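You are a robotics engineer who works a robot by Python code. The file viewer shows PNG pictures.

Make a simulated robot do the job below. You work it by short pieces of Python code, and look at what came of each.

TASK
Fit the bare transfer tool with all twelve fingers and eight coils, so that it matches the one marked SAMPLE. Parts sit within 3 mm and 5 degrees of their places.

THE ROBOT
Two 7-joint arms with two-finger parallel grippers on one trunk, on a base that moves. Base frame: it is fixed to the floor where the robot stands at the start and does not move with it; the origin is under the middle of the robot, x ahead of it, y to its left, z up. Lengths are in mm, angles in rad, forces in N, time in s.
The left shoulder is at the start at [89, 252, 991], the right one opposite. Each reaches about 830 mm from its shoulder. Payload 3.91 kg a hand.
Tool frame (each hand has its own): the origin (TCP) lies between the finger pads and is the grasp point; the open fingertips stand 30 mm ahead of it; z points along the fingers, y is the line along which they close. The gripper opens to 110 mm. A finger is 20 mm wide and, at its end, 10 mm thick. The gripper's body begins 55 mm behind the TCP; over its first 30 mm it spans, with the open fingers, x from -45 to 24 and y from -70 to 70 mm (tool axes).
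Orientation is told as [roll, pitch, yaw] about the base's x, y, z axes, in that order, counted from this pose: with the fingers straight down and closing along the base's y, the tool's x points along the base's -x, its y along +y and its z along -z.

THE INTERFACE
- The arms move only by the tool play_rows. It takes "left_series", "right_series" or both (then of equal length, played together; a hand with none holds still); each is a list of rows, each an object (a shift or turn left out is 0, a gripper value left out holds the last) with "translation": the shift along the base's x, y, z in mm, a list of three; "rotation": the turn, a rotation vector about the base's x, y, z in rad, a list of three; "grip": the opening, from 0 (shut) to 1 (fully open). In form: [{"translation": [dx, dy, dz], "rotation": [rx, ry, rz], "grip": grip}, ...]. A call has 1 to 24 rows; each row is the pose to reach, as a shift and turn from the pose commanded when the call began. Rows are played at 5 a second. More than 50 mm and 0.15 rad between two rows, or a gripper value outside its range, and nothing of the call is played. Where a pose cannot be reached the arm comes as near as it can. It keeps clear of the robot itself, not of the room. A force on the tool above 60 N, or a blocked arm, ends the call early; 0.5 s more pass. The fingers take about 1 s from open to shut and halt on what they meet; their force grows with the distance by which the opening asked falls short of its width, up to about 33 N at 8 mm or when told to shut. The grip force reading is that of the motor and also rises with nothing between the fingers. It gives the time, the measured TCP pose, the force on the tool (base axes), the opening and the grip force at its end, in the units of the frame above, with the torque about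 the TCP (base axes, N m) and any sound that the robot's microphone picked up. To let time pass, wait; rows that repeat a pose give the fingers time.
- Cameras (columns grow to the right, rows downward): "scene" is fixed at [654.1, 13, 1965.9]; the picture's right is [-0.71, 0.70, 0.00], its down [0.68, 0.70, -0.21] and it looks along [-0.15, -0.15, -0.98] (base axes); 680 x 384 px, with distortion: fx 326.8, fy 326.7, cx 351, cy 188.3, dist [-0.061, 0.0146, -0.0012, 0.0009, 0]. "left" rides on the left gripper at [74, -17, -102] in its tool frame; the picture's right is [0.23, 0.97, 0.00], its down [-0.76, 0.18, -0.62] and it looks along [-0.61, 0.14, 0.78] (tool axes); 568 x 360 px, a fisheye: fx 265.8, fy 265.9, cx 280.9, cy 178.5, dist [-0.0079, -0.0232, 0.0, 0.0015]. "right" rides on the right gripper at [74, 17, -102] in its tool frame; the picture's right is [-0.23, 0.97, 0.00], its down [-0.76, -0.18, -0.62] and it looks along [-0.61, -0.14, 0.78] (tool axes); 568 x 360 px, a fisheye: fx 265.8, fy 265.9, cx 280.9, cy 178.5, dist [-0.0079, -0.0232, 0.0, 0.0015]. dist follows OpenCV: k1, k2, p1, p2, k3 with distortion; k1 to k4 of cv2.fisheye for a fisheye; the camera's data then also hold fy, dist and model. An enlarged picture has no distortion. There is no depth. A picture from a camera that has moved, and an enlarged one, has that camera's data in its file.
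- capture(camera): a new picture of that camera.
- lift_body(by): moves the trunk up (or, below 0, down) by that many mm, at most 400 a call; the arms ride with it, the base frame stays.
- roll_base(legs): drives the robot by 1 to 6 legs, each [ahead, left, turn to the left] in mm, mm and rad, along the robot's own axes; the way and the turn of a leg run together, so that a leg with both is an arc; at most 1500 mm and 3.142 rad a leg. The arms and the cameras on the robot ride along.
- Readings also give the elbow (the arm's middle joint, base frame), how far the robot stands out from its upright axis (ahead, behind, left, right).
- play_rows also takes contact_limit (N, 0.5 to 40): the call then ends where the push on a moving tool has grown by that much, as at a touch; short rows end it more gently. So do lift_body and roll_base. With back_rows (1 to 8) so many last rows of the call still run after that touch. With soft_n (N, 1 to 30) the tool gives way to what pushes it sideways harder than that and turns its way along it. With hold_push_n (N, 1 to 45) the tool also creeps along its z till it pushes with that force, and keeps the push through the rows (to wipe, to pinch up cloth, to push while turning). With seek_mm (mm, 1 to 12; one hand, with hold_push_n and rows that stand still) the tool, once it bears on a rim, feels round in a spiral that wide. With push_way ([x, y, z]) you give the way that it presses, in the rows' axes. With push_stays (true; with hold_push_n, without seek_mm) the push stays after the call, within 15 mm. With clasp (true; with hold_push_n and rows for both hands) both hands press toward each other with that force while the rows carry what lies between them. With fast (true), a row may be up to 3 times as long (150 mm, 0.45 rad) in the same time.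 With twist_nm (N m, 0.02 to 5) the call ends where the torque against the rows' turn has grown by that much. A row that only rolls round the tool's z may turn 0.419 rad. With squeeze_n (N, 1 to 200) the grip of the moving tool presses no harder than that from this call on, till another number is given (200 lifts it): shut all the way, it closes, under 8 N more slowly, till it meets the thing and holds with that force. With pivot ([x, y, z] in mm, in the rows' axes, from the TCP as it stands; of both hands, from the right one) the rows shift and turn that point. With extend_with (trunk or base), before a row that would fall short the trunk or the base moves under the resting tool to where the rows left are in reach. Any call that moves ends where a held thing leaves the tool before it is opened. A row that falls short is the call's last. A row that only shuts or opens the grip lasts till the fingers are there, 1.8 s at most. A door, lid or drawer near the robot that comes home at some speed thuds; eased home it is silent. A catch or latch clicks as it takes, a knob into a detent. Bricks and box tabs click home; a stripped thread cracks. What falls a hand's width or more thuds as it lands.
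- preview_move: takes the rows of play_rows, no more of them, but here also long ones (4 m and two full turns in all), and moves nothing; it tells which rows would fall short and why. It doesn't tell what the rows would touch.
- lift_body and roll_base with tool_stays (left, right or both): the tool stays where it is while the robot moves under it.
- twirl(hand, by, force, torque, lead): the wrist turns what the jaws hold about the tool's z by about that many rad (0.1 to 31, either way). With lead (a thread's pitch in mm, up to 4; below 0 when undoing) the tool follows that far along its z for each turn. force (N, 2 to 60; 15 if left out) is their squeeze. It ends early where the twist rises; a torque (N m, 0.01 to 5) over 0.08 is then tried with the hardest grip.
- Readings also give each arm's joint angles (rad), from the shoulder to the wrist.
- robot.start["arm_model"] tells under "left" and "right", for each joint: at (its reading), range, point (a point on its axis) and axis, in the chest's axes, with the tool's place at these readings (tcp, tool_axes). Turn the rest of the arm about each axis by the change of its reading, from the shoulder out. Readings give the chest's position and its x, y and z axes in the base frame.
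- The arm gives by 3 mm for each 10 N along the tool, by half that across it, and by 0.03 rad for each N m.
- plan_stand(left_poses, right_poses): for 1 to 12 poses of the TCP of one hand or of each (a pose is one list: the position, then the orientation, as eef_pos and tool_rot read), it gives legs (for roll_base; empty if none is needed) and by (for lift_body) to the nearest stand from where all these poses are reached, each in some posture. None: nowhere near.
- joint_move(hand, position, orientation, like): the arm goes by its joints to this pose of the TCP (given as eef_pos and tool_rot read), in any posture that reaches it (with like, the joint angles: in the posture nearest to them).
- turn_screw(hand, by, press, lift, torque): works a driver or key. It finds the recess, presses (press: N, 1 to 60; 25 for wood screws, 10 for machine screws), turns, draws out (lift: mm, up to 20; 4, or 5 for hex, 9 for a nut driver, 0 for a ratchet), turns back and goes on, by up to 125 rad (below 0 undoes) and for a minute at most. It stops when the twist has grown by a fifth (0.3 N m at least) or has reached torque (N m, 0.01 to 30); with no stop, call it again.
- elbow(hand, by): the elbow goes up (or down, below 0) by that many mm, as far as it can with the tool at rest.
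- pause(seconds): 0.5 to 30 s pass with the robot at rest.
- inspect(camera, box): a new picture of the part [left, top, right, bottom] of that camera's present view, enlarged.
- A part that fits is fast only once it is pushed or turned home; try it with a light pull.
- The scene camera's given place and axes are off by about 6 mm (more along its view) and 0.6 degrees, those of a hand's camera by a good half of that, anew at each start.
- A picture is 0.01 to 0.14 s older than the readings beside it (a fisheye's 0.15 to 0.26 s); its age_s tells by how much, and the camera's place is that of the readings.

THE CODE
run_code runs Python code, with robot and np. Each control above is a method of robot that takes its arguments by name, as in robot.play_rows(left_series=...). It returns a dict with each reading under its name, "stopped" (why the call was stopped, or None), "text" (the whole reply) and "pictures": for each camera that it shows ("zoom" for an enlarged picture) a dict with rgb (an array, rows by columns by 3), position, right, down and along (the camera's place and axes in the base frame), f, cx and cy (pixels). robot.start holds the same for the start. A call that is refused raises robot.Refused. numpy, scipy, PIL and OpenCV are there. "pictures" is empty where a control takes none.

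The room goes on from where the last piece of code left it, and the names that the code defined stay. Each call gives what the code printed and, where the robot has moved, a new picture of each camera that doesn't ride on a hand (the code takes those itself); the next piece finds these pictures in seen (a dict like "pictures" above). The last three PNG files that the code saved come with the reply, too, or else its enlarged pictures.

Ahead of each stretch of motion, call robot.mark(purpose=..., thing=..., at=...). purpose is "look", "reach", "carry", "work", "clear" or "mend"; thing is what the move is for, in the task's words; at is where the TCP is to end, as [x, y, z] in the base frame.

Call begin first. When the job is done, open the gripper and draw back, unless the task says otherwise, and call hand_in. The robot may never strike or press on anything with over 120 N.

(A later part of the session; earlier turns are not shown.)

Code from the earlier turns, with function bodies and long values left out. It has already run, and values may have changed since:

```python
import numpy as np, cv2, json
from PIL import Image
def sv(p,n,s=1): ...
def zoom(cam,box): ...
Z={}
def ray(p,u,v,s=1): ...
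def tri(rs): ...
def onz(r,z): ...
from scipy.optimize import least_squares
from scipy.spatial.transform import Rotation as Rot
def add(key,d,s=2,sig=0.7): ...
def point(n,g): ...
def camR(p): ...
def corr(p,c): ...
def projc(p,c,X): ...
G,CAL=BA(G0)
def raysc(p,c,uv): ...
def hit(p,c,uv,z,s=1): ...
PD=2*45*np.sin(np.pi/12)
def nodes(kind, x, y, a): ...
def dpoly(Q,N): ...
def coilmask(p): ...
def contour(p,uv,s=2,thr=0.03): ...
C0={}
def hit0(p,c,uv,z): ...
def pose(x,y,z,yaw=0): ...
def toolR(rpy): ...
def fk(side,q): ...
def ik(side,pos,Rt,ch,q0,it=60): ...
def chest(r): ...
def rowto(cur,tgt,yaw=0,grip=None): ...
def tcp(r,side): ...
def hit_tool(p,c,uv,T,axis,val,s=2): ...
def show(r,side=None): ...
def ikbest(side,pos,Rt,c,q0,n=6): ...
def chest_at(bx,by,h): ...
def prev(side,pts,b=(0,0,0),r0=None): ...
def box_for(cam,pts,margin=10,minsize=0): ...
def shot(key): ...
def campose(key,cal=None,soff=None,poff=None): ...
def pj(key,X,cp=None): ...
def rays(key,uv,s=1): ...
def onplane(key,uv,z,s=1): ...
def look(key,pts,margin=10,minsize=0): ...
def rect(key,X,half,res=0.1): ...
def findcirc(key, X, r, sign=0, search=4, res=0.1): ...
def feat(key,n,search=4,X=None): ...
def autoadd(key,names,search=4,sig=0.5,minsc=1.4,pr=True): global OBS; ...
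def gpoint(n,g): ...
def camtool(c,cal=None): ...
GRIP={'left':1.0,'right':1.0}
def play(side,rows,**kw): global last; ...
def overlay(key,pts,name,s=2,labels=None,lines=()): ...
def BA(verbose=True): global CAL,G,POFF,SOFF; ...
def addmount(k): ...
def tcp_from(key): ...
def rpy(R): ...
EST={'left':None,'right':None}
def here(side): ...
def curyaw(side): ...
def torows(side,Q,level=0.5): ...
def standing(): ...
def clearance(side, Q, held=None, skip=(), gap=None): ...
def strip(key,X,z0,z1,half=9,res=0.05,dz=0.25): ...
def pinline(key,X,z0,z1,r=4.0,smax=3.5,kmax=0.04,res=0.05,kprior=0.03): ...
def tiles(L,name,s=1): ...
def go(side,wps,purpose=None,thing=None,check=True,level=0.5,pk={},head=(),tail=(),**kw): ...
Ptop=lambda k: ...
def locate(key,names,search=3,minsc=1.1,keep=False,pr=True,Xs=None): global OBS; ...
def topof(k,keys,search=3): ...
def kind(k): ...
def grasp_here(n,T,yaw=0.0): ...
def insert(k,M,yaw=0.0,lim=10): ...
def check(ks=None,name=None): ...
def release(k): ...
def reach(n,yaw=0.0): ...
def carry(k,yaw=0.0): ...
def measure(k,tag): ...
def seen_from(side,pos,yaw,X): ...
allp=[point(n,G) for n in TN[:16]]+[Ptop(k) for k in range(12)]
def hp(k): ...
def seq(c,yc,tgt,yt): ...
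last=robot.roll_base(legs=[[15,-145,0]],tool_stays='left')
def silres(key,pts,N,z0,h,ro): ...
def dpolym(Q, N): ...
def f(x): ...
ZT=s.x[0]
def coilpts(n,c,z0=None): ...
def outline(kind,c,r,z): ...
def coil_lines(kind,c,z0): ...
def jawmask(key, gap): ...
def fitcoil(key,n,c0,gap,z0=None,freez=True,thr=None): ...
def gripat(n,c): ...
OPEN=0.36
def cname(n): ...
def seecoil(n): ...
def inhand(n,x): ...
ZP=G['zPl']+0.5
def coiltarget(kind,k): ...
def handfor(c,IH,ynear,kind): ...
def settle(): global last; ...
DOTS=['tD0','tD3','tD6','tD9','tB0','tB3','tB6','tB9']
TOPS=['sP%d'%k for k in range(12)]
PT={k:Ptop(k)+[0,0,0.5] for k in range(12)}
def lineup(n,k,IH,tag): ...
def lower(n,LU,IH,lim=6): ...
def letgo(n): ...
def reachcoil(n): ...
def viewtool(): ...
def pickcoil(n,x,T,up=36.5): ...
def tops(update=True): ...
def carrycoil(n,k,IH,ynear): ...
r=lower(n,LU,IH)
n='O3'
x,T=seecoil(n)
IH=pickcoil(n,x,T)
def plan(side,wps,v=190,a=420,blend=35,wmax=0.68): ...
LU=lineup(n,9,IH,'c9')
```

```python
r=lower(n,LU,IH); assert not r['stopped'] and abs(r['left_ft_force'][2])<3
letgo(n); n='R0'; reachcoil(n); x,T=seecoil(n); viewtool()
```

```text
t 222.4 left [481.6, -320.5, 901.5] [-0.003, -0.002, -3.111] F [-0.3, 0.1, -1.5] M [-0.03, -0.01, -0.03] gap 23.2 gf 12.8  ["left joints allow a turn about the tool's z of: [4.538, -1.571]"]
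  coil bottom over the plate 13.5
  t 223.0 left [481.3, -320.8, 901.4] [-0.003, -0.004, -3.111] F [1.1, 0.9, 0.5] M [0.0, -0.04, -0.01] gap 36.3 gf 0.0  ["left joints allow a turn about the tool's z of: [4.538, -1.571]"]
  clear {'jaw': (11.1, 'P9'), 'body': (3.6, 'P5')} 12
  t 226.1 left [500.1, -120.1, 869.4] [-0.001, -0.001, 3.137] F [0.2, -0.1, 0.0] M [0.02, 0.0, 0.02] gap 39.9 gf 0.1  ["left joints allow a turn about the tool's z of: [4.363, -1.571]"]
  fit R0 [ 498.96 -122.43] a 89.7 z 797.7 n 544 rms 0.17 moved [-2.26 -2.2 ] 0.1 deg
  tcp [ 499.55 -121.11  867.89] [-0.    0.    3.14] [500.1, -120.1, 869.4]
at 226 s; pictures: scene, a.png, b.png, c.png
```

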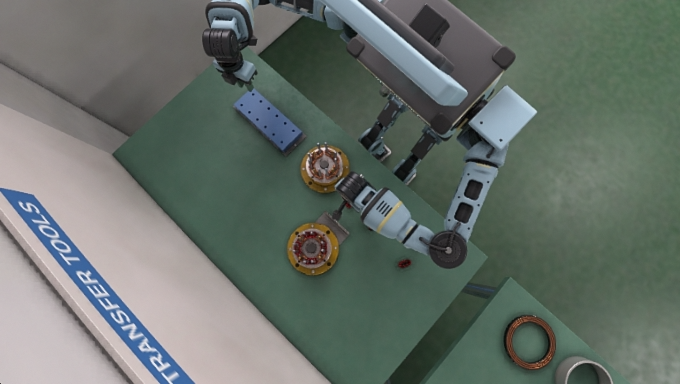

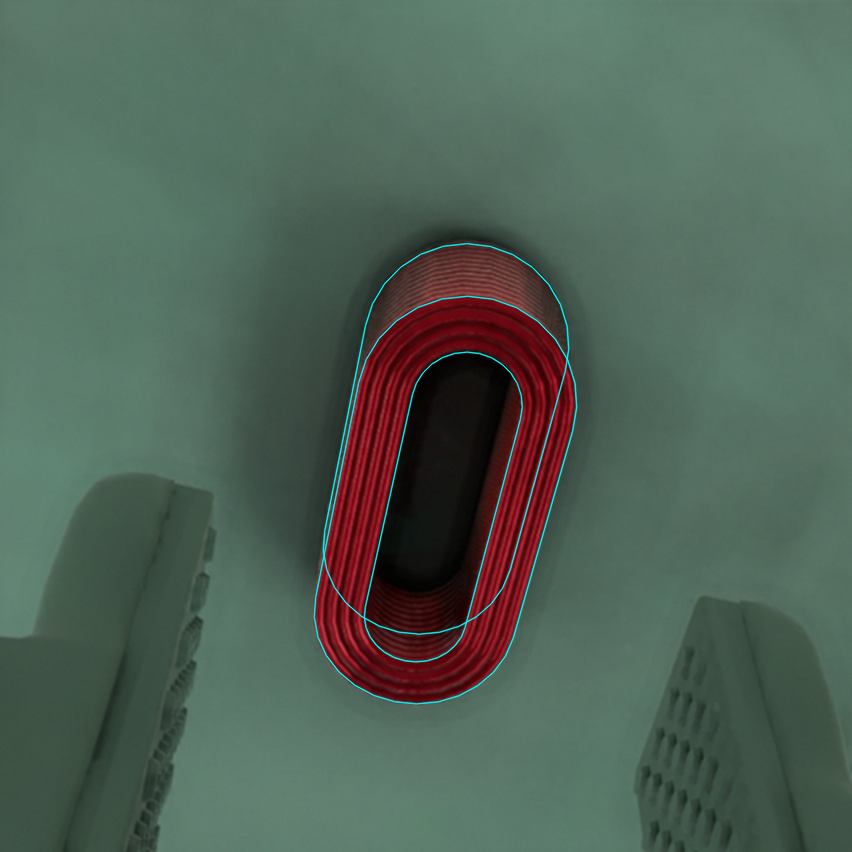

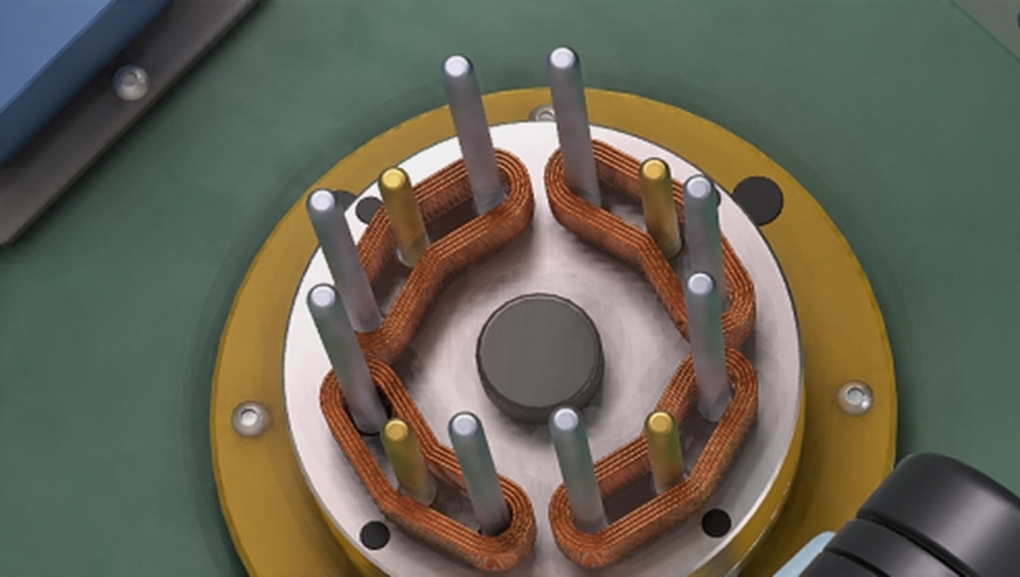

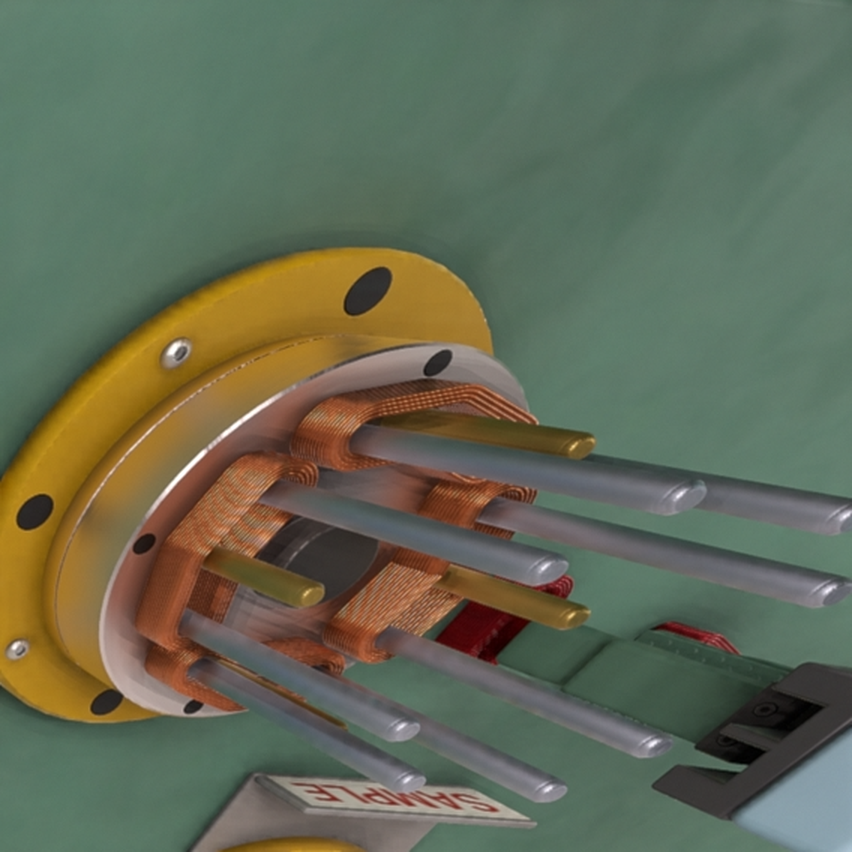

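```python
def tips_scene():
    look('s_t',allp,4)
    for k in range(12): PT[k]=findcirc('s_t',Ptop(k)+[0,0,0.6],2.8,-1,3.5)[0]
    print('  tips',{k:(PT[k]-Ptop(k))[:2].round(1).tolist() for k in range(12) if k%3})
tips_scene()
def lower(n,LU,IH,k,lim=6):
    T,err,cw=LU; EST['left']=(last,*T); p=T[0]; xy=p[:2]-err[:2]; yw=curyaw('left')-err[2]
    assert np.linalg.norm(err[:2])<4 and abs(err[2])<0.06
    dv=[(PT[j]-Ptop(j))[:2] for j in(k,k+1)]; sh=(dv[0]+dv[1])/2; t=(hp(k+1)-hp(k))[:2]/PD; da=np.cross(np.r_[t,0],np.r_[dv[1]-dv[0],0])[2]/PD
    zend=max(ZP+2.5-55,G['ztop']+15+IH[0][2]-1.2)
    r=go('left',[(*(xy+sh),p[2]-2.5,yw+da,0),(*(xy+sh),p[2]-20,yw+da,0),(*(xy+0.3*sh),zend,yw+0.3*da,0)],'carry','slide the red coil down its fingers',pk=dict(v=25,a=150,blend=1.5),contact_limit=lim)
    h=r['left_eef_pos'][2]-IH[0][2]-G['ztop']; print('  coil bottom over the plate %.1f'%h); return h
IH=pickcoil(n,x,T,up=35.5); Image.open('a.png').save('c.png')
carrycoil(n,1,IH,138); LU=lineup(n,1,IH,'c12')
```

```text
tips {1: [0.1, -0.0], 2: [-0.2, -0.4], 4: [0.2, -0.1], 5: [-0.2, 0.1], 7: [-1.6, -0.1], 8: [0.2, -0.2], 10: [0.1, -0.1], 11: [0.2, -0.2]}
  t 228.9 left [499.1, -122.5, 834.5] [-0.002, -0.001, 3.137] F [0.8, -0.2, -1.1] M [0.01, 0.02, 0.0] gap 20.5 gf 12.3  ["left joints allow a turn about the tool's z of: [4.538, -1.571]"]
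  fit R0 [ 497.96 -125.18] a 93.5 z 799.6 n 342 rms 0.29 moved [-1.   -2.75] 3.9 deg
  in hand [ 0.29  2.14 35.22] angle 273.8 tilt [-1.45 -0.7 ]
  clear 90 {'jaw': (13.3, 'P2'), 'body': (32.3, 'P3')} 11
  t 231.8 left [510.6, -244.5, 993.2] [0.0, 0.003, 2.337] F [-0.2, -0.7, -0.7] M [-0.01, -0.02, -0.01] gap 20.5 gf 12.8  ["left joints allow a turn about the tool's z of: [3.665, -2.269]"]
  loc l_c12 12 of 20 shift [ 0.69  2.12 -0.18] [ 0.36 -0.53  0.21] rms 0.38
  tcp [ 511.71 -242.84  993.47] tilt [-0.36  4.4 ] coil off [1.5  1.83] 0.0 deg gap over tips 5.5
  loc r_c12 8 of 20 shift [ 1.24 -0.48 -0.49] [-0.6  -0.29 -0.7 ] rms 0.22
at 232 s; pictures: scene, c.png, a.png, b.png
```

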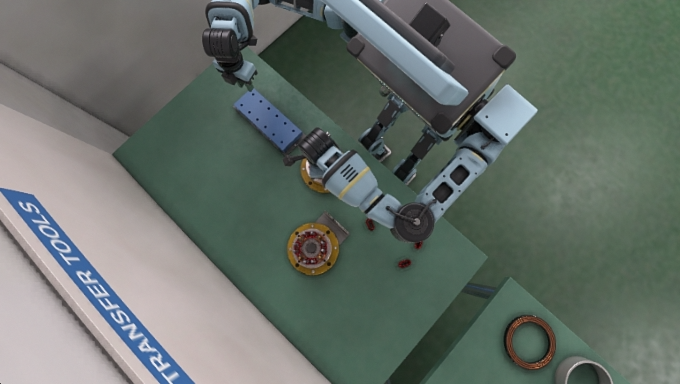

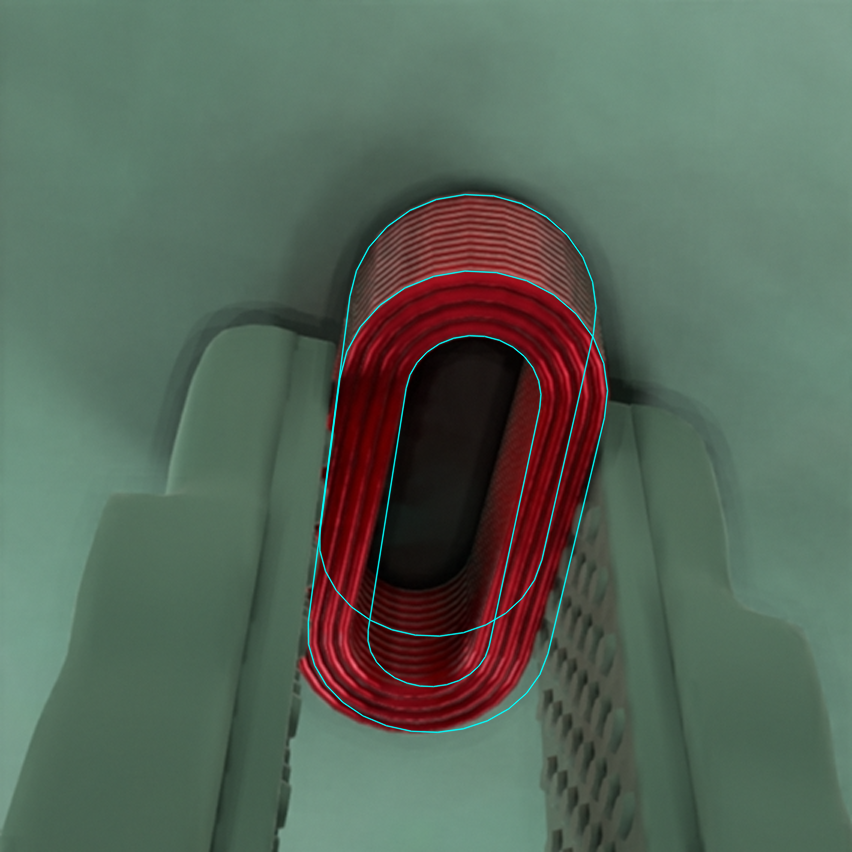

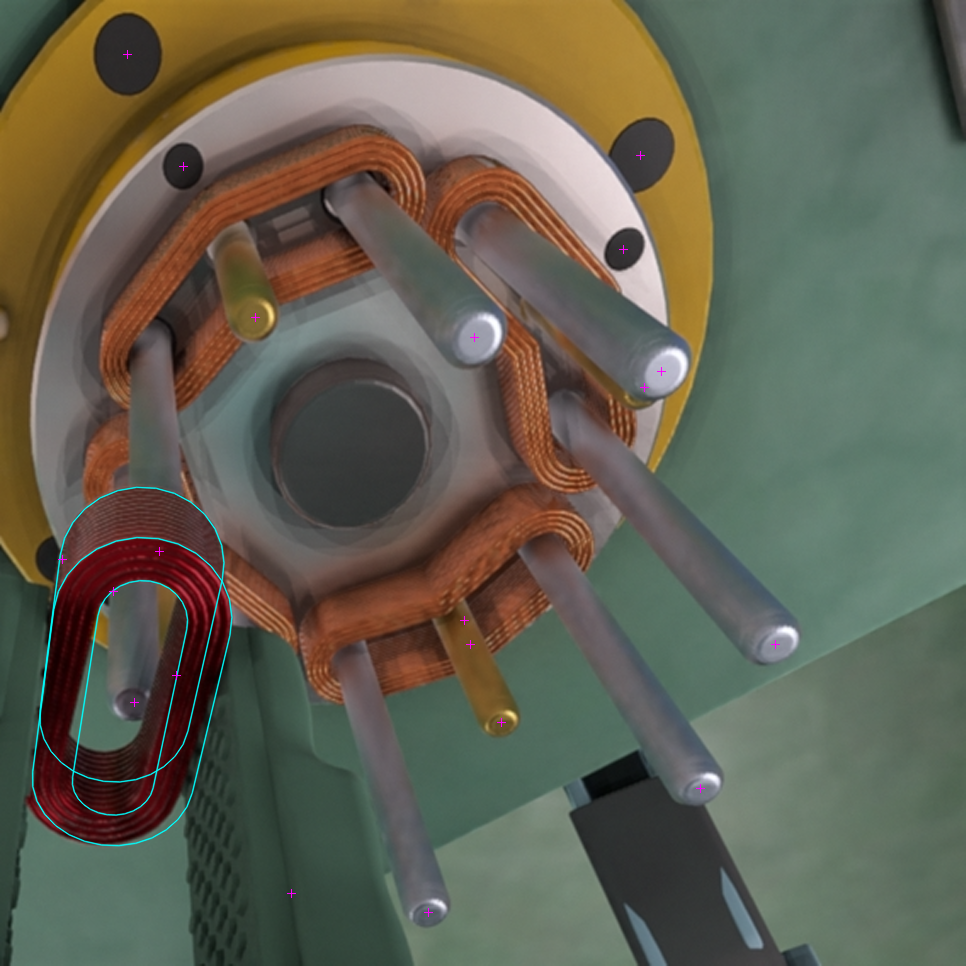

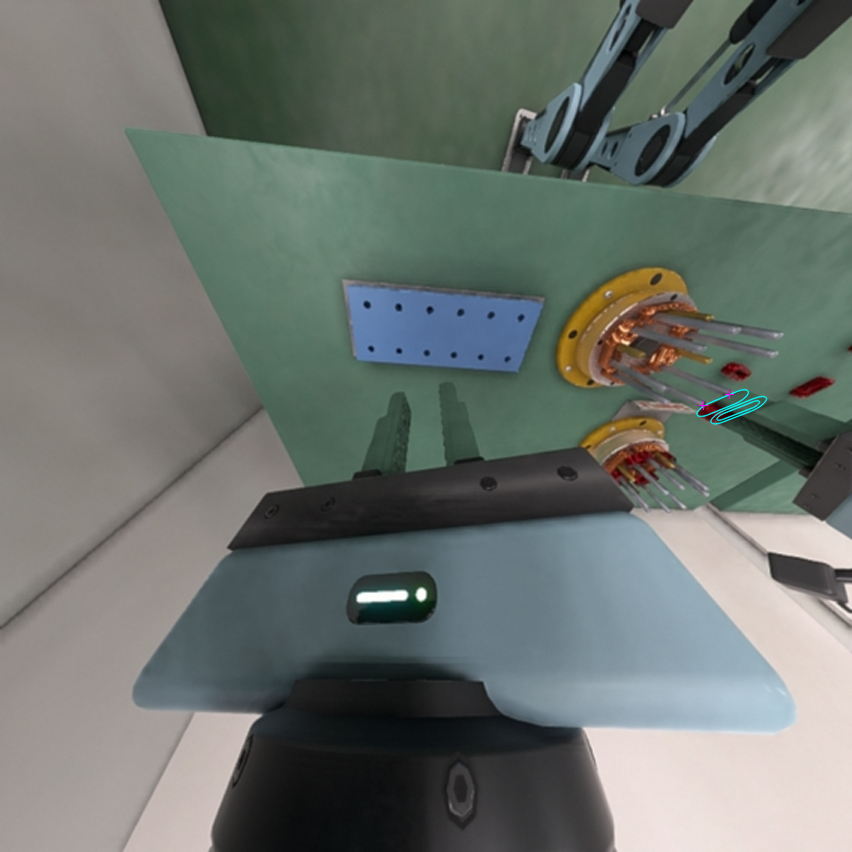

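```python
def inhand_red(key,x,gap):
    p=Z[key]; m=coilmask(p); k=3; T=tcp_from(key); yw=rpy(T[1])[2]; a=yw+np.pi/2
    mb=(cv2.resize(m,None,fx=k,fy=k,interpolation=cv2.INTER_CUBIC)>0.06).astype(np.uint8); mb=cv2.morphologyEx(mb,cv2.MORPH_CLOSE,np.ones((7,7),np.uint8))
    cs,_=cv2.findContours(mb,cv2.RETR_EXTERNAL,cv2.CHAIN_APPROX_NONE); pts=((max(cs,key=len)[:,0].astype(float)+.5)/k-.5)[::4]
    def world(v): return T[0]+T[1]@v
    def res(v,pts): c=world(v); return silres(key,pts,nodes('R',c[0],c[1],a),c[2],15,10.5)
    v=np.array([0,0.8,T[0][2]-x[3]]); z0=v[2]
    # leave out the side that the nearer jaw hides
    q=(onplane(key,pts,x[3]+15)-T[0])@T[1]; pts=pts[~((q[:,1]<-6)&(q[:,0]<13))]
    for gate,fs in((3,0.5),(1.0,0.2),(0.6,0.15)):
        use=pts[np.abs(res(v,pts))<gate]; s=least_squares(lambda v:np.r_[res(v,use),(v[2]-z0)*0.3],v,loss='soft_l1',f_scale=fs); v=s.x
    print('  in hand',v,'n',len(use),'of',len(pts),'rms %.2f'%np.std(s.fun)); c=world(v)
    overlay(key,[],'c.png',s=1.3,lines=coil_lines('R',[c[0],c[1],a],c[2])); return v,np.pi/2
IH=inhand_red('l_R0g',x,21)
def lineup(n,k,IH,tag):
    c=coiltarget(n[0],k); kl='l_'+tag
    look(kl,[point(m,G) for m in DOTS[:4]]+list(PT.values())+coilpts(n,c,ZP+6),10); addmount(kl)
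    locate(kl,DOTS+TOPS,Xs=[point(m,G) for m in DOTS]+[PT[j] for j in range(12)],search=4,minsc=1.3)
    T=tcp_from(kl); cw=T[0]+T[1]@IH[0]; a=rpy(T[1])[2]+IH[1]
    err=np.r_[cw[:2]-c[:2],(a-c[2]+np.pi/2)%np.pi-np.pi/2]
    print('  tcp',T[0],'tilt',rpy(T[1])[:2]*1000,'coil off',err[:2],'%.1f deg'%np.degrees(err[2]),'gap over tips %.1f'%(cw[2]-ZP))
    overlay(kl,[point(m,G) for m in DOTS]+list(PT.values()),'a.png',s=1.7,lines=coil_lines(n[0],[cw[0],cw[1],a],cw[2]))
    return T,err,cw
LU=lineup(n,1,IH,'c12')
```

```text
in hand [ 0.73  1.37 34.19] n 467 of 500 rms 0.16
  loc l_c12 11 of 20 shift [ 0.75  2.12 -0.11] [ 0.45 -0.38  0.04] rms 0.36
  tcp [ 511.76 -242.83  993.56] tilt [-0.31  4.23] coil off [2.41 2.07] -3.8 deg gap over tips 6.6
at 232 s; pictures: c.png, a.png
```

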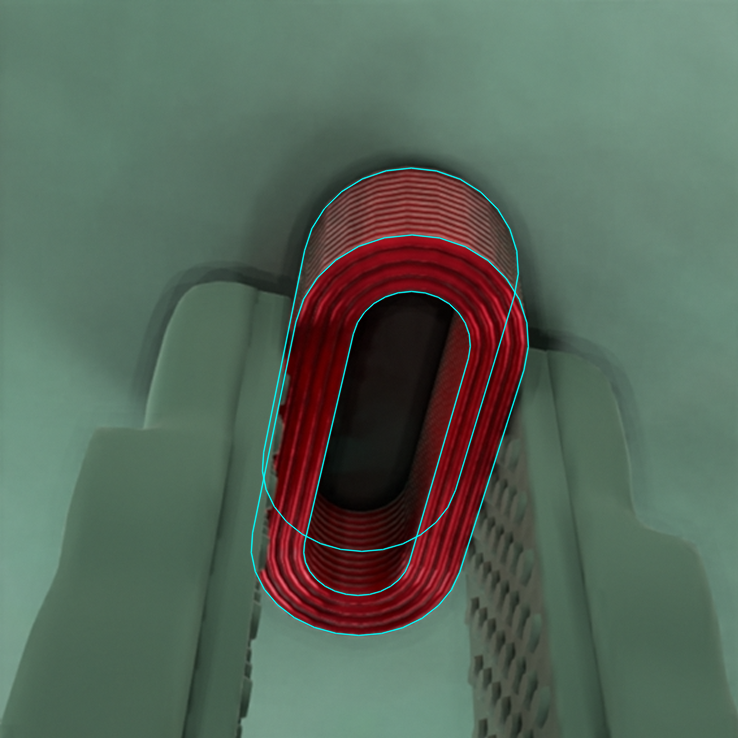

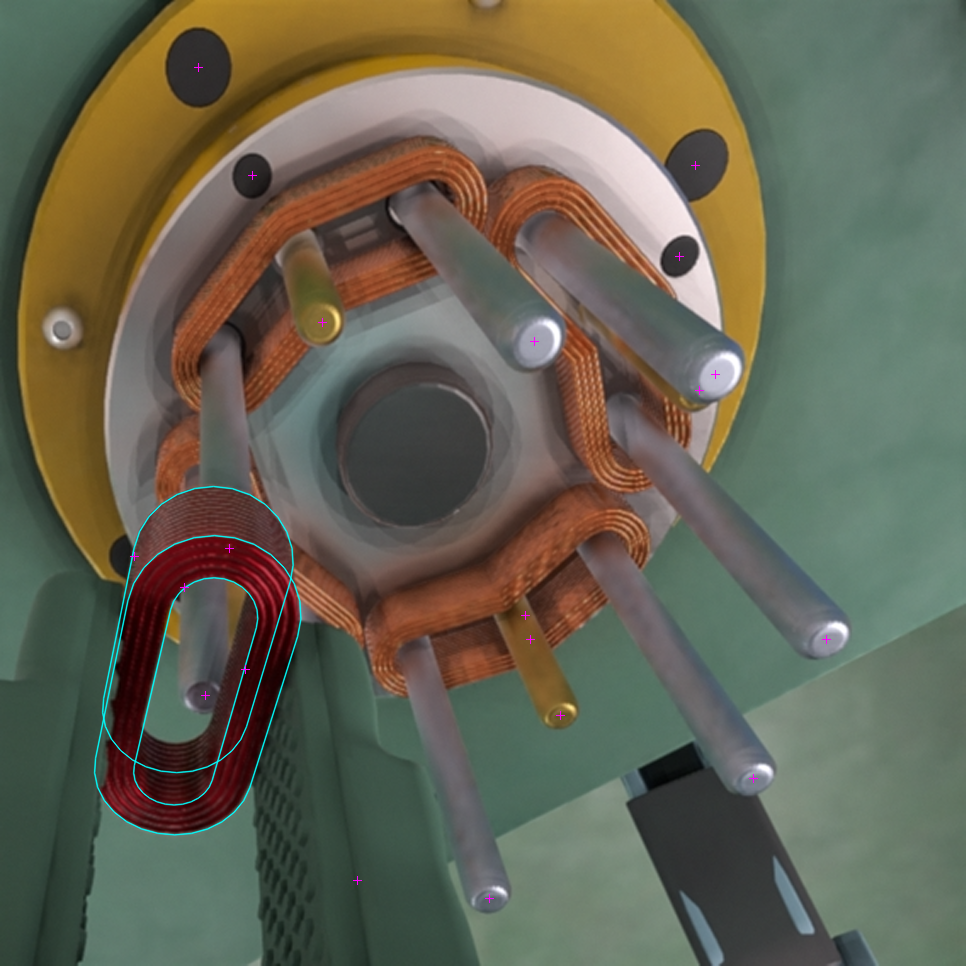

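```python
def lower(n,LU,IH,k,lim=6):
    T,err,cw=LU; EST['left']=(last,*T); p=T[0]; yw=curyaw('left')-err[2]
    assert np.linalg.norm(err[:2])<4.5 and abs(err[2])<0.08
    off=(T[1]@IH[0])[:2]; xy=p[:2]-err[:2]+off-(Rot.from_euler('z',-err[2]).as_matrix()[:2,:2]@off)
    dv=[(PT[j]-Ptop(j))[:2] for j in(k,k+1)]; sh=(dv[0]+dv[1])/2; t=(hp(k+1)-hp(k))[:2]/PD; da=np.cross(np.r_[t,0],np.r_[dv[1]-dv[0],0])[2]/PD
    zend=max(ZP+2.5-55,G['ztop']+15+IH[0][2]-1.5)
    r=go('left',[(*(xy+sh),p[2]-2.0,yw+da,0),(*(xy+sh),p[2]-20,yw+da,0),(*(xy+0.3*sh),zend,yw+0.3*da,0)],'carry','slide the red coil down its fingers',pk=dict(v=25,a=150,blend=1.5),contact_limit=lim)
    h=r['left_eef_pos'][2]-IH[0][2]-G['ztop']; print('  coil bottom over the plate %.1f'%h); return h
h=lower(n,LU,IH,1); assert h<18
letgo(n); n='R1'; reachcoil(n); x,T=seecoil(n); viewtool()
```

```text
t 236.1 left [509.6, -246.0, 904.7] [0.0, -0.002, 2.41] F [0.3, 1.5, 5.5] M [0.02, 0.09, -0.01] gap 20.5 gf 12.9  ["left joints allow a turn about the tool's z of: [3.84, -2.269]"]
  coil bottom over the plate 17.3
  t 237.1 left [509.7, -246.0, 904.7] [0.0, -0.004, 2.41] F [-0.4, -0.6, 0.5] M [-0.02, -0.01, 0.03] gap 36.1 gf 0.0  ["left joints allow a turn about the tool's z of: [3.84, -2.269]"]
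  clear {'jaw': (11.8, 'P1'), 'body': (3.6, 'P1')} 16
  t 241.0 left [507.1, -17.8, 868.9] [0.004, 0.003, 1.228] F [-0.3, -1.2, 0.4] M [0.01, 0.03, -0.01] gap 39.2 gf 0.1  ["left joints allow a turn about the tool's z of: [2.269, -3.665]"]
  fit R1 [506.85 -14.98] a 340.0 z 799.4 n 557 rms 0.16 moved [-1.27  1.56] -0.4 deg
  tcp [508.   -17.13 869.93] [0.   0.   1.23] [507.1, -17.8, 868.9]
at 241 s; pictures: scene, a.png, b.png, c.png
```

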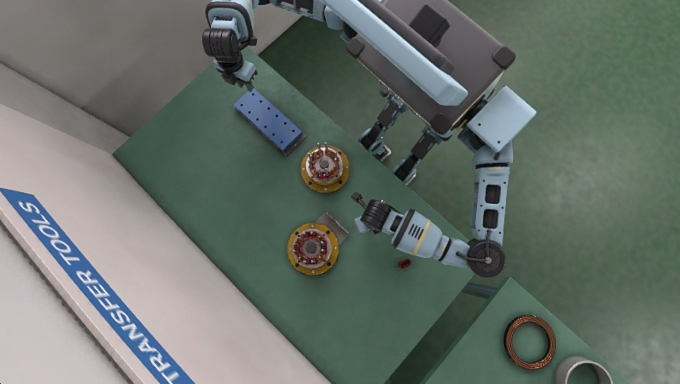

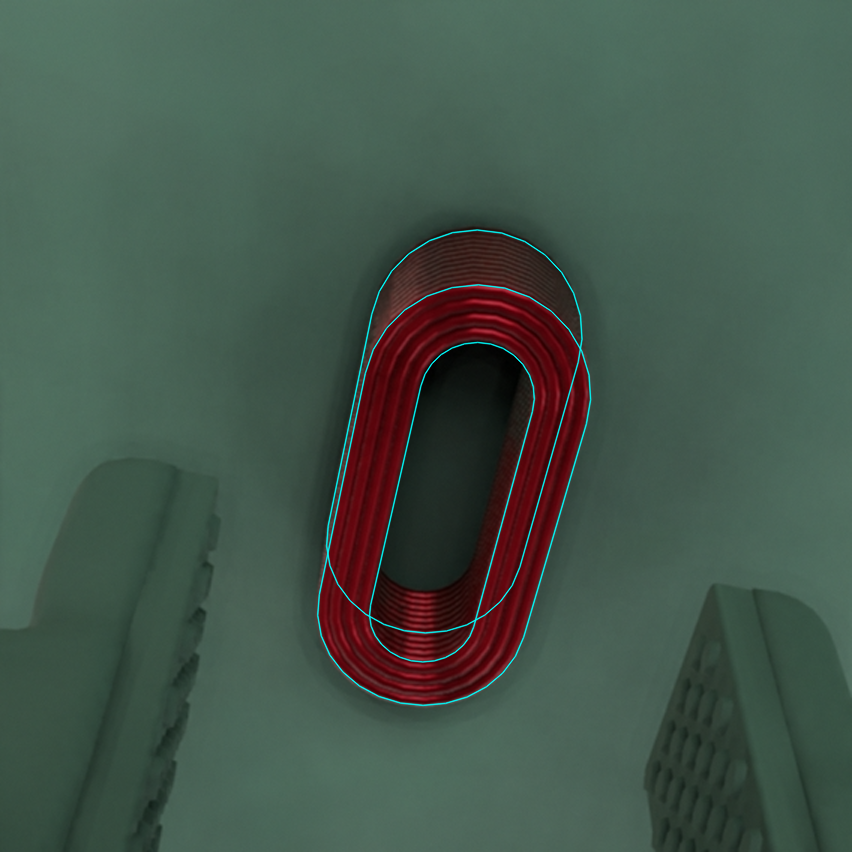

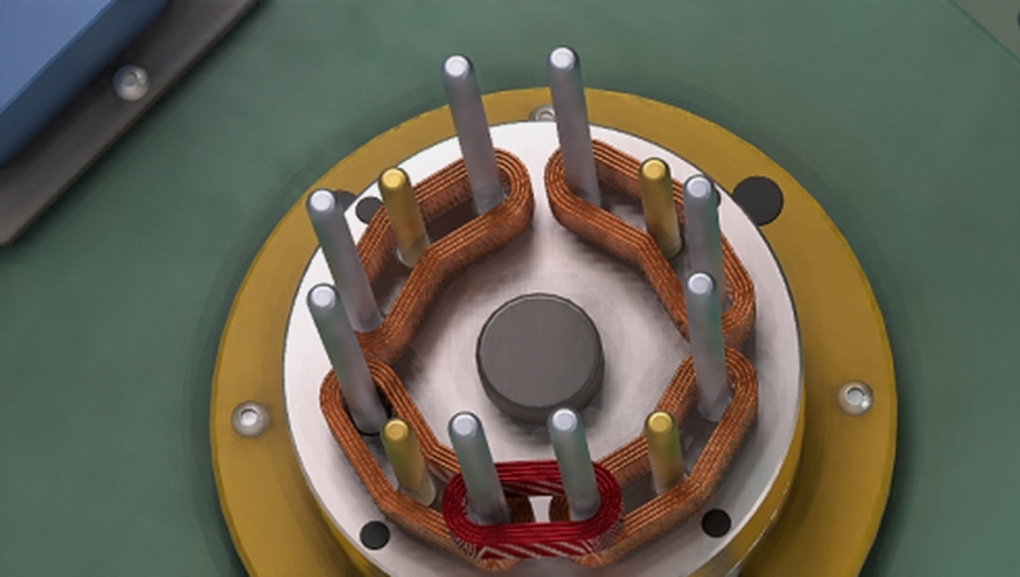

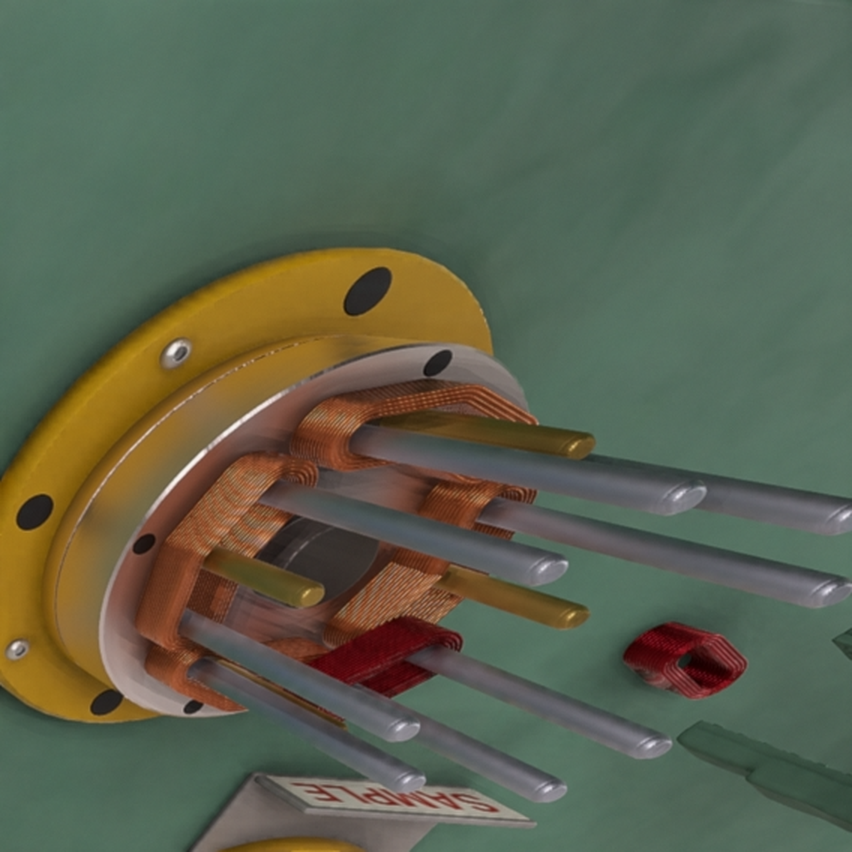

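```python
def pickred(n,x,T):
    g,y=gripat(n,x[:3]); EST['left']=(last,*T); zt=0.5*(x[3]+ZT)
    go('left',[(g[0],g[1],zt+35.5,y,OPEN)],'reach',cname(n),pk=dict(v=80,a=250),tail=[0.0,None,None],squeeze_n=15)
    assert 18<last['left_finger_gap']<23
    key='l_'+n+'g'; look(key,coilpts(n,x[:3]),18); addmount(key)
    return inhand_red(key,x,21)
tips_scene()
IH=pickred(n,x,T); carrycoil(n,4,IH,48); LU=lineup(n,4,IH,'c45')
```

```text
tips {1: [0.1, 0.1], 2: [0.1, -0.5], 4: [0.2, -0.1], 5: [-0.2, 0.1], 7: [-1.6, -0.1], 8: [0.2, -0.2], 10: [0.1, 0.0], 11: [0.1, -0.1]}
  t 243.9 left [506.4, -16.7, 834.4] [0.003, -0.005, 1.223] F [0.2, 0.1, -0.5] M [0.01, -0.02, 0.05] gap 20.0 gf 12.5  ["left joints allow a turn about the tool's z of: [2.269, -4.014]"]
  in hand [-0.29  1.36 34.16] n 482 of 535 rms 0.16
  clear 90 {'jaw': (13.0, 'P5'), 'body': (96.2, 'P5')} 12
  t 247.0 left [446.8, -250.8, 992.5] [0.002, 0.002, 0.835] F [0.9, 0.2, -0.4] M [0.0, 0.04, -0.02] gap 20.0 gf 12.3  ["left joints allow a turn about the tool's z of: [2.443, -3.491]"]
  loc l_c45 13 of 20 shift [ 1.59  0.12 -0.21] [-0.73 -0.23 -0.31] rms 0.78
  tcp [ 448.26 -251.52  992.1 ] tilt [1.71 1.37] coil off [-0.16 -0.99] 0.2 deg gap over tips 5.2
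at 247 s; pictures: scene, c.png, a.png
```

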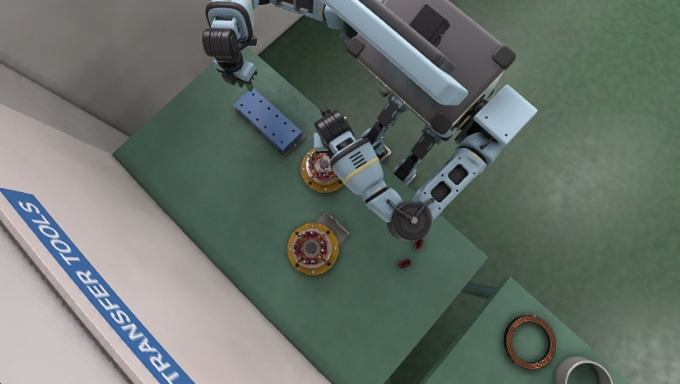

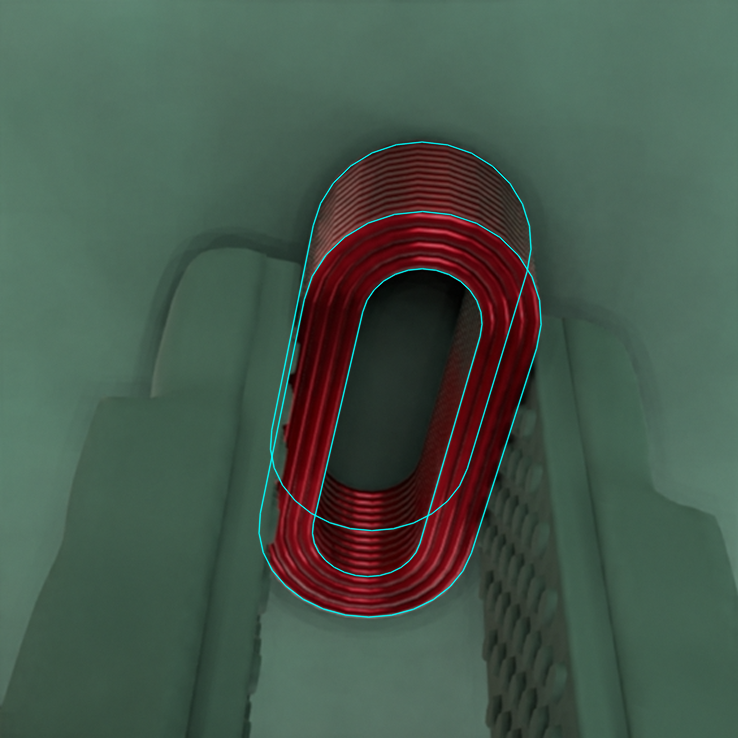

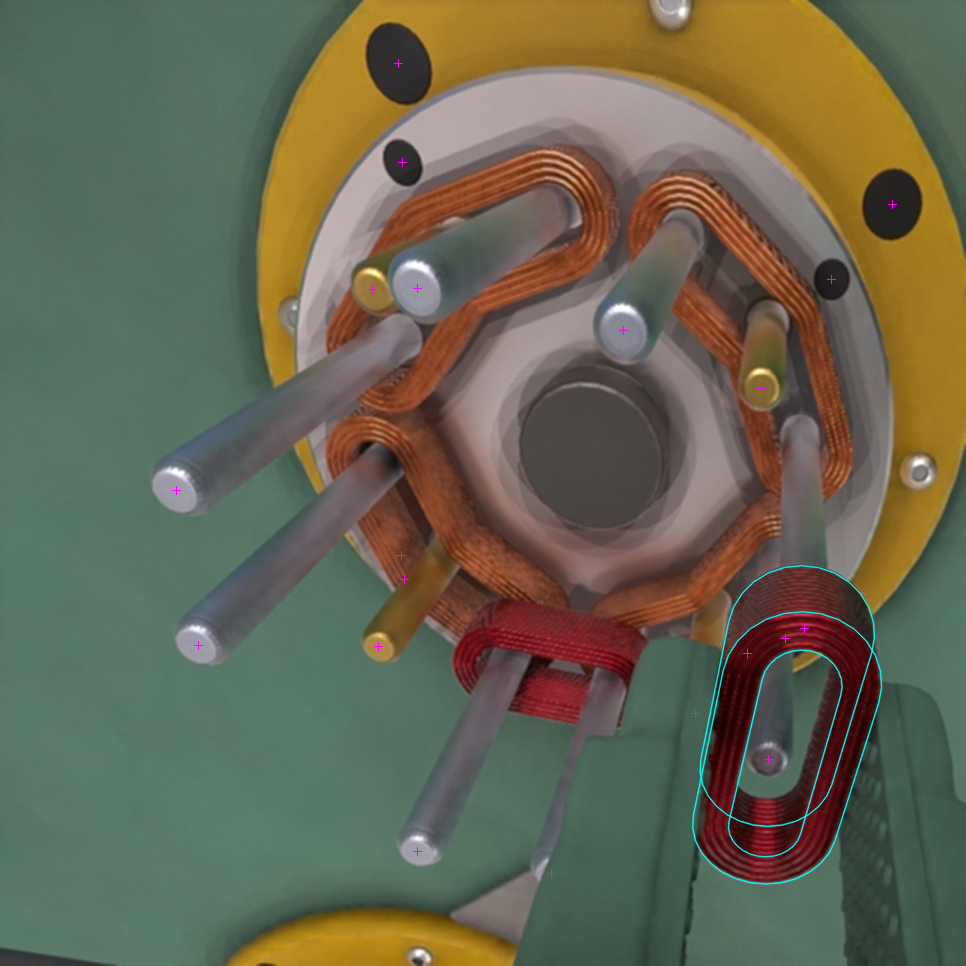

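```python
h=lower(n,LU,IH,4); assert h<18.5
letgo(n); n='R2'; reachcoil(n); x,T=seecoil(n); viewtool(); tips_scene()
assert np.linalg.norm(x[:2]-C0[n][:2])<5
IH=pickred(n,x,T); carrycoil(n,10,IH,48); LU=lineup(n,10,IH,'c1011')
```

```text
t 251.7 left [449.0, -249.6, 903.4] [-0.002, -0.001, 0.819] F [-0.2, -0.2, 0.0] M [0.01, 0.03, 0.01] gap 20.0 gf 12.6 STOP:stopped in row 20 (left hand): the force on the tool changed by as much as was asked; the commanded pose now lies on the row's line, as far along as the tool got ["left joints allow a turn about the tool's z of: [2.443, -3.665]", "stopped in row 20 (left hand): the force on the tool changed by as much as was asked; the commanded pose now lies on the row's line, as far along as the tool got"]
  coil bottom over the plate 16.1
  t 252.3 left [449.0, -249.6, 903.4] [-0.002, -0.001, 0.819] F [-0.4, -0.5, -0.1] M [0.01, -0.04, 0.02] gap 36.1 gf 0.0  ["left joints allow a turn about the tool's z of: [2.443, -3.665]"]
  clear {'jaw': (11.8, 'P4'), 'body': (6.2, 'P5')} 16
  t 256.2 left [431.2, 149.4, 868.7] [-0.001, 0.001, 0.466] F [0.1, -0.3, 0.0] M [0.0, -0.02, 0.01] gap 39.2 gf 0.1  ["left joints allow a turn about the tool's z of: [1.222, -4.712]"]
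  fit R2 [430.01 149.95] a 296.0 z 799.4 n 520 rms 0.15 moved [-1.26  0.3 ] -0.4 deg
  tcp [429.55 149.95 868.65] [-0.    0.    0.47] [431.2, 149.4, 868.7]
  tips {1: [0.1, 0.1], 2: [0.1, -0.4], 4: [0.4, -0.6], 5: [1.3, -0.4], 7: [-1.6, -0.1], 8: [0.2, -0.1], 10: [0.1, 0.0], 11: [0.1, -0.1]}
  t 259.1 left [430.6, 148.9, 835.7] [0.0, 0.001, 0.45] F [-0.6, -0.2, -0.1] M [-0.01, 0.02, -0.01] gap 20.1 gf 15.9  ["left joints allow a turn about the tool's z of: [1.222, -4.712]"]
  in hand [-0.54  1.45 35.16] n 447 of 462 rms 0.17
  clear 90 {'jaw': (13.8, 'P10'), 'body': (97.2, 'P10')} 16
  t 263.0 left [513.3, -309.7, 995.3] [-0.003, -0.002, 0.835] F [-0.4, -0.5, -0.3] M [-0.02, 0.0, -0.01] gap 20.1 gf 15.7  ["left joints allow a turn about the tool's z of: [2.094, -3.84]"]
  loc l_c1011 12 of 20 shift [ 1.22 -0.16 -0.76] [-0.59 -0.45 -0.09] rms 0.41
  tcp [ 514.26 -310.26  993.14] tilt [-3.61 -2.29] coil off [ 1.79 -0.98] 0.1 deg gap over tips 5.2
at 263 s; pictures: scene, b.png, c.png, a.png
```

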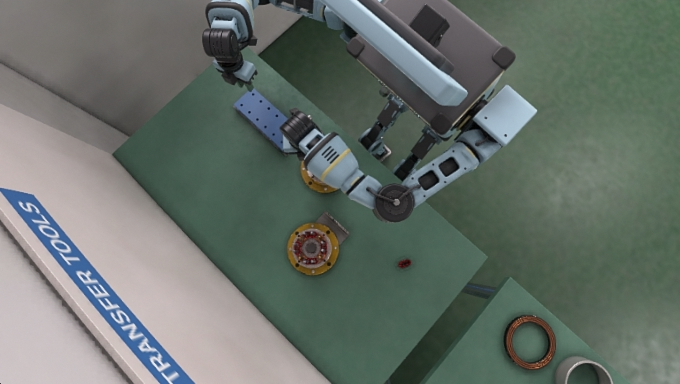

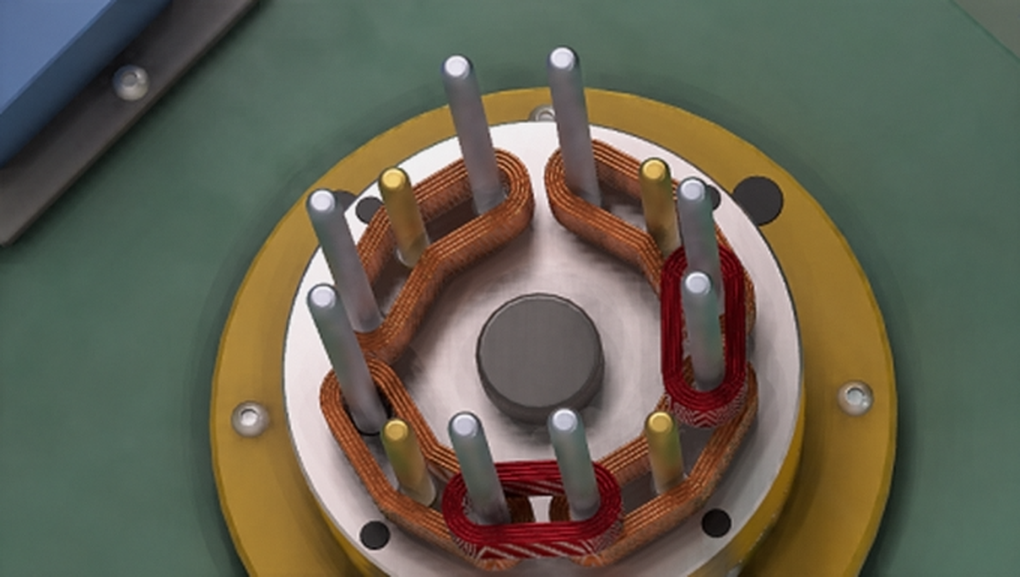

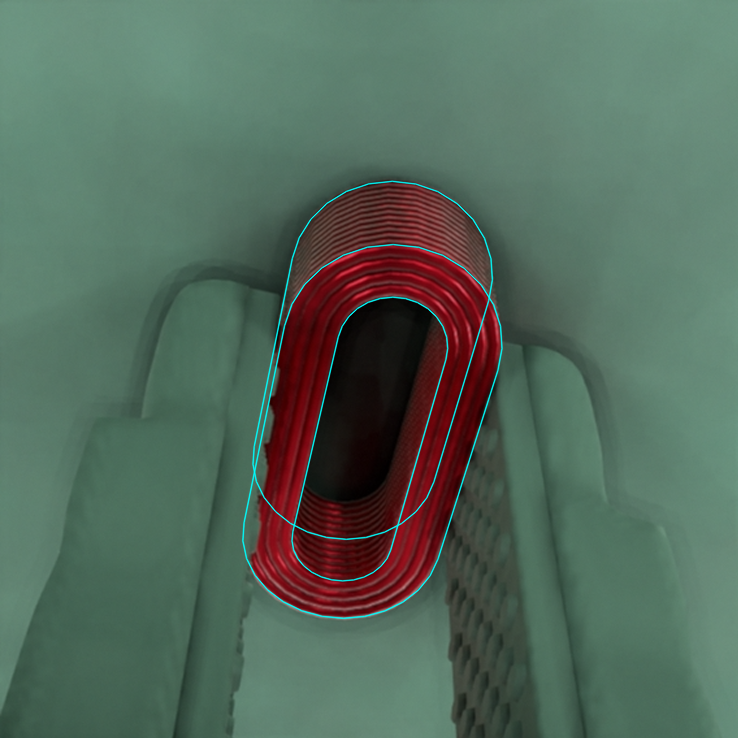

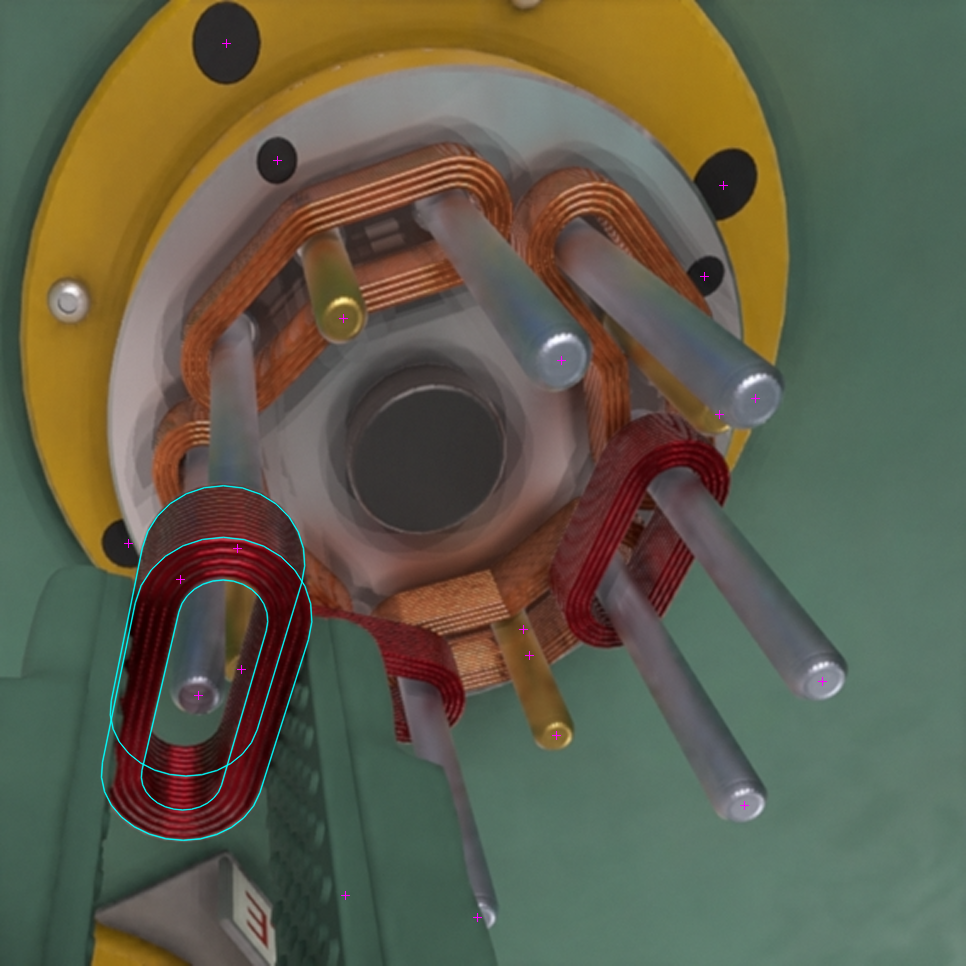

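```python
h=lower(n,LU,IH,10); assert h<18.5
letgo(n); n='R3'; reachcoil(n); x,T=seecoil(n); viewtool(); tips_scene()
assert np.linalg.norm(x[:2]-C0[n][:2])<5
IH=pickred(n,x,T); carrycoil(n,7,IH,138); LU=lineup(n,7,IH,'c78')
```

```text
t 267.2 left [511.9, -307.7, 905.6] [-0.003, -0.002, 0.835] F [0.4, 0.5, 3.6] M [0.0, 0.08, -0.02] gap 20.1 gf 16.1  ["left joints allow a turn about the tool's z of: [2.094, -4.014]"]
  coil bottom over the plate 17.3
  t 268.2 left [511.9, -307.7, 905.5] [-0.003, -0.002, 0.835] F [-0.4, 0.6, 1.0] M [-0.02, 0.01, 0.0] gap 36.0 gf 0.0  ["left joints allow a turn about the tool's z of: [2.094, -3.84]"]
  clear {'jaw': (11.8, 'P10'), 'body': (4.6, 'P10')} 20
  t 272.9 left [516.8, 164.3, 868.8] [0.007, 0.0, 2.696] F [0.2, 0.0, 0.4] M [-0.02, 0.0, -0.02] gap 40.2 gf 0.1  ["left joints allow a turn about the tool's z of: [3.316, -2.618]"]
  fit R3 [516.67 161.11] a 64.2 z 799.0 n 539 rms 0.19 moved [-1.94 -3.02] -0.4 deg
  tcp [517.1  164.31 869.06] [0.01 0.   2.69] [516.8, 164.3, 868.8]
  tips {1: [0.1, 0.1], 2: [0.1, -0.4], 4: [0.4, -0.7], 5: [1.3, -0.4], 7: [-1.6, -0.1], 8: [0.2, -0.2], 10: [0.1, 0.0], 11: [0.0, -0.2]}
  t 275.9 left [516.3, 162.3, 833.5] [0.0, 0.001, 2.695] F [0.3, 1.0, 0.8] M [-0.01, 0.0, 0.02] gap 20.0 gf 12.5  ["left joints allow a turn about the tool's z of: [3.316, -2.618]"]
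  in hand [ 0.23  1.35 34.96] n 462 of 510 rms 0.15
  clear 90 {'jaw': (13.7, 'P7'), 'body': (97.0, 'P7')} 17
  t 280.0 left [452.2, -308.8, 996.0] [-0.001, -0.005, 2.404] F [0.2, -0.5, -0.6] M [-0.03, -0.01, -0.02] gap 20.0 gf 13.0  ["left joints allow a turn about the tool's z of: [3.84, -1.92]"]
  loc l_c78 12 of 20 shift [2.13 2.85 0.12] [ 0.16 -0.64 -0.6 ] rms 0.35
  tcp [ 452.88 -308.45  994.31] tilt [ 0.37 -2.56] coil off [1.61 1.29] -0.0 deg gap over tips 6.6
at 280 s; pictures: scene, b.png, c.png, a.png
```

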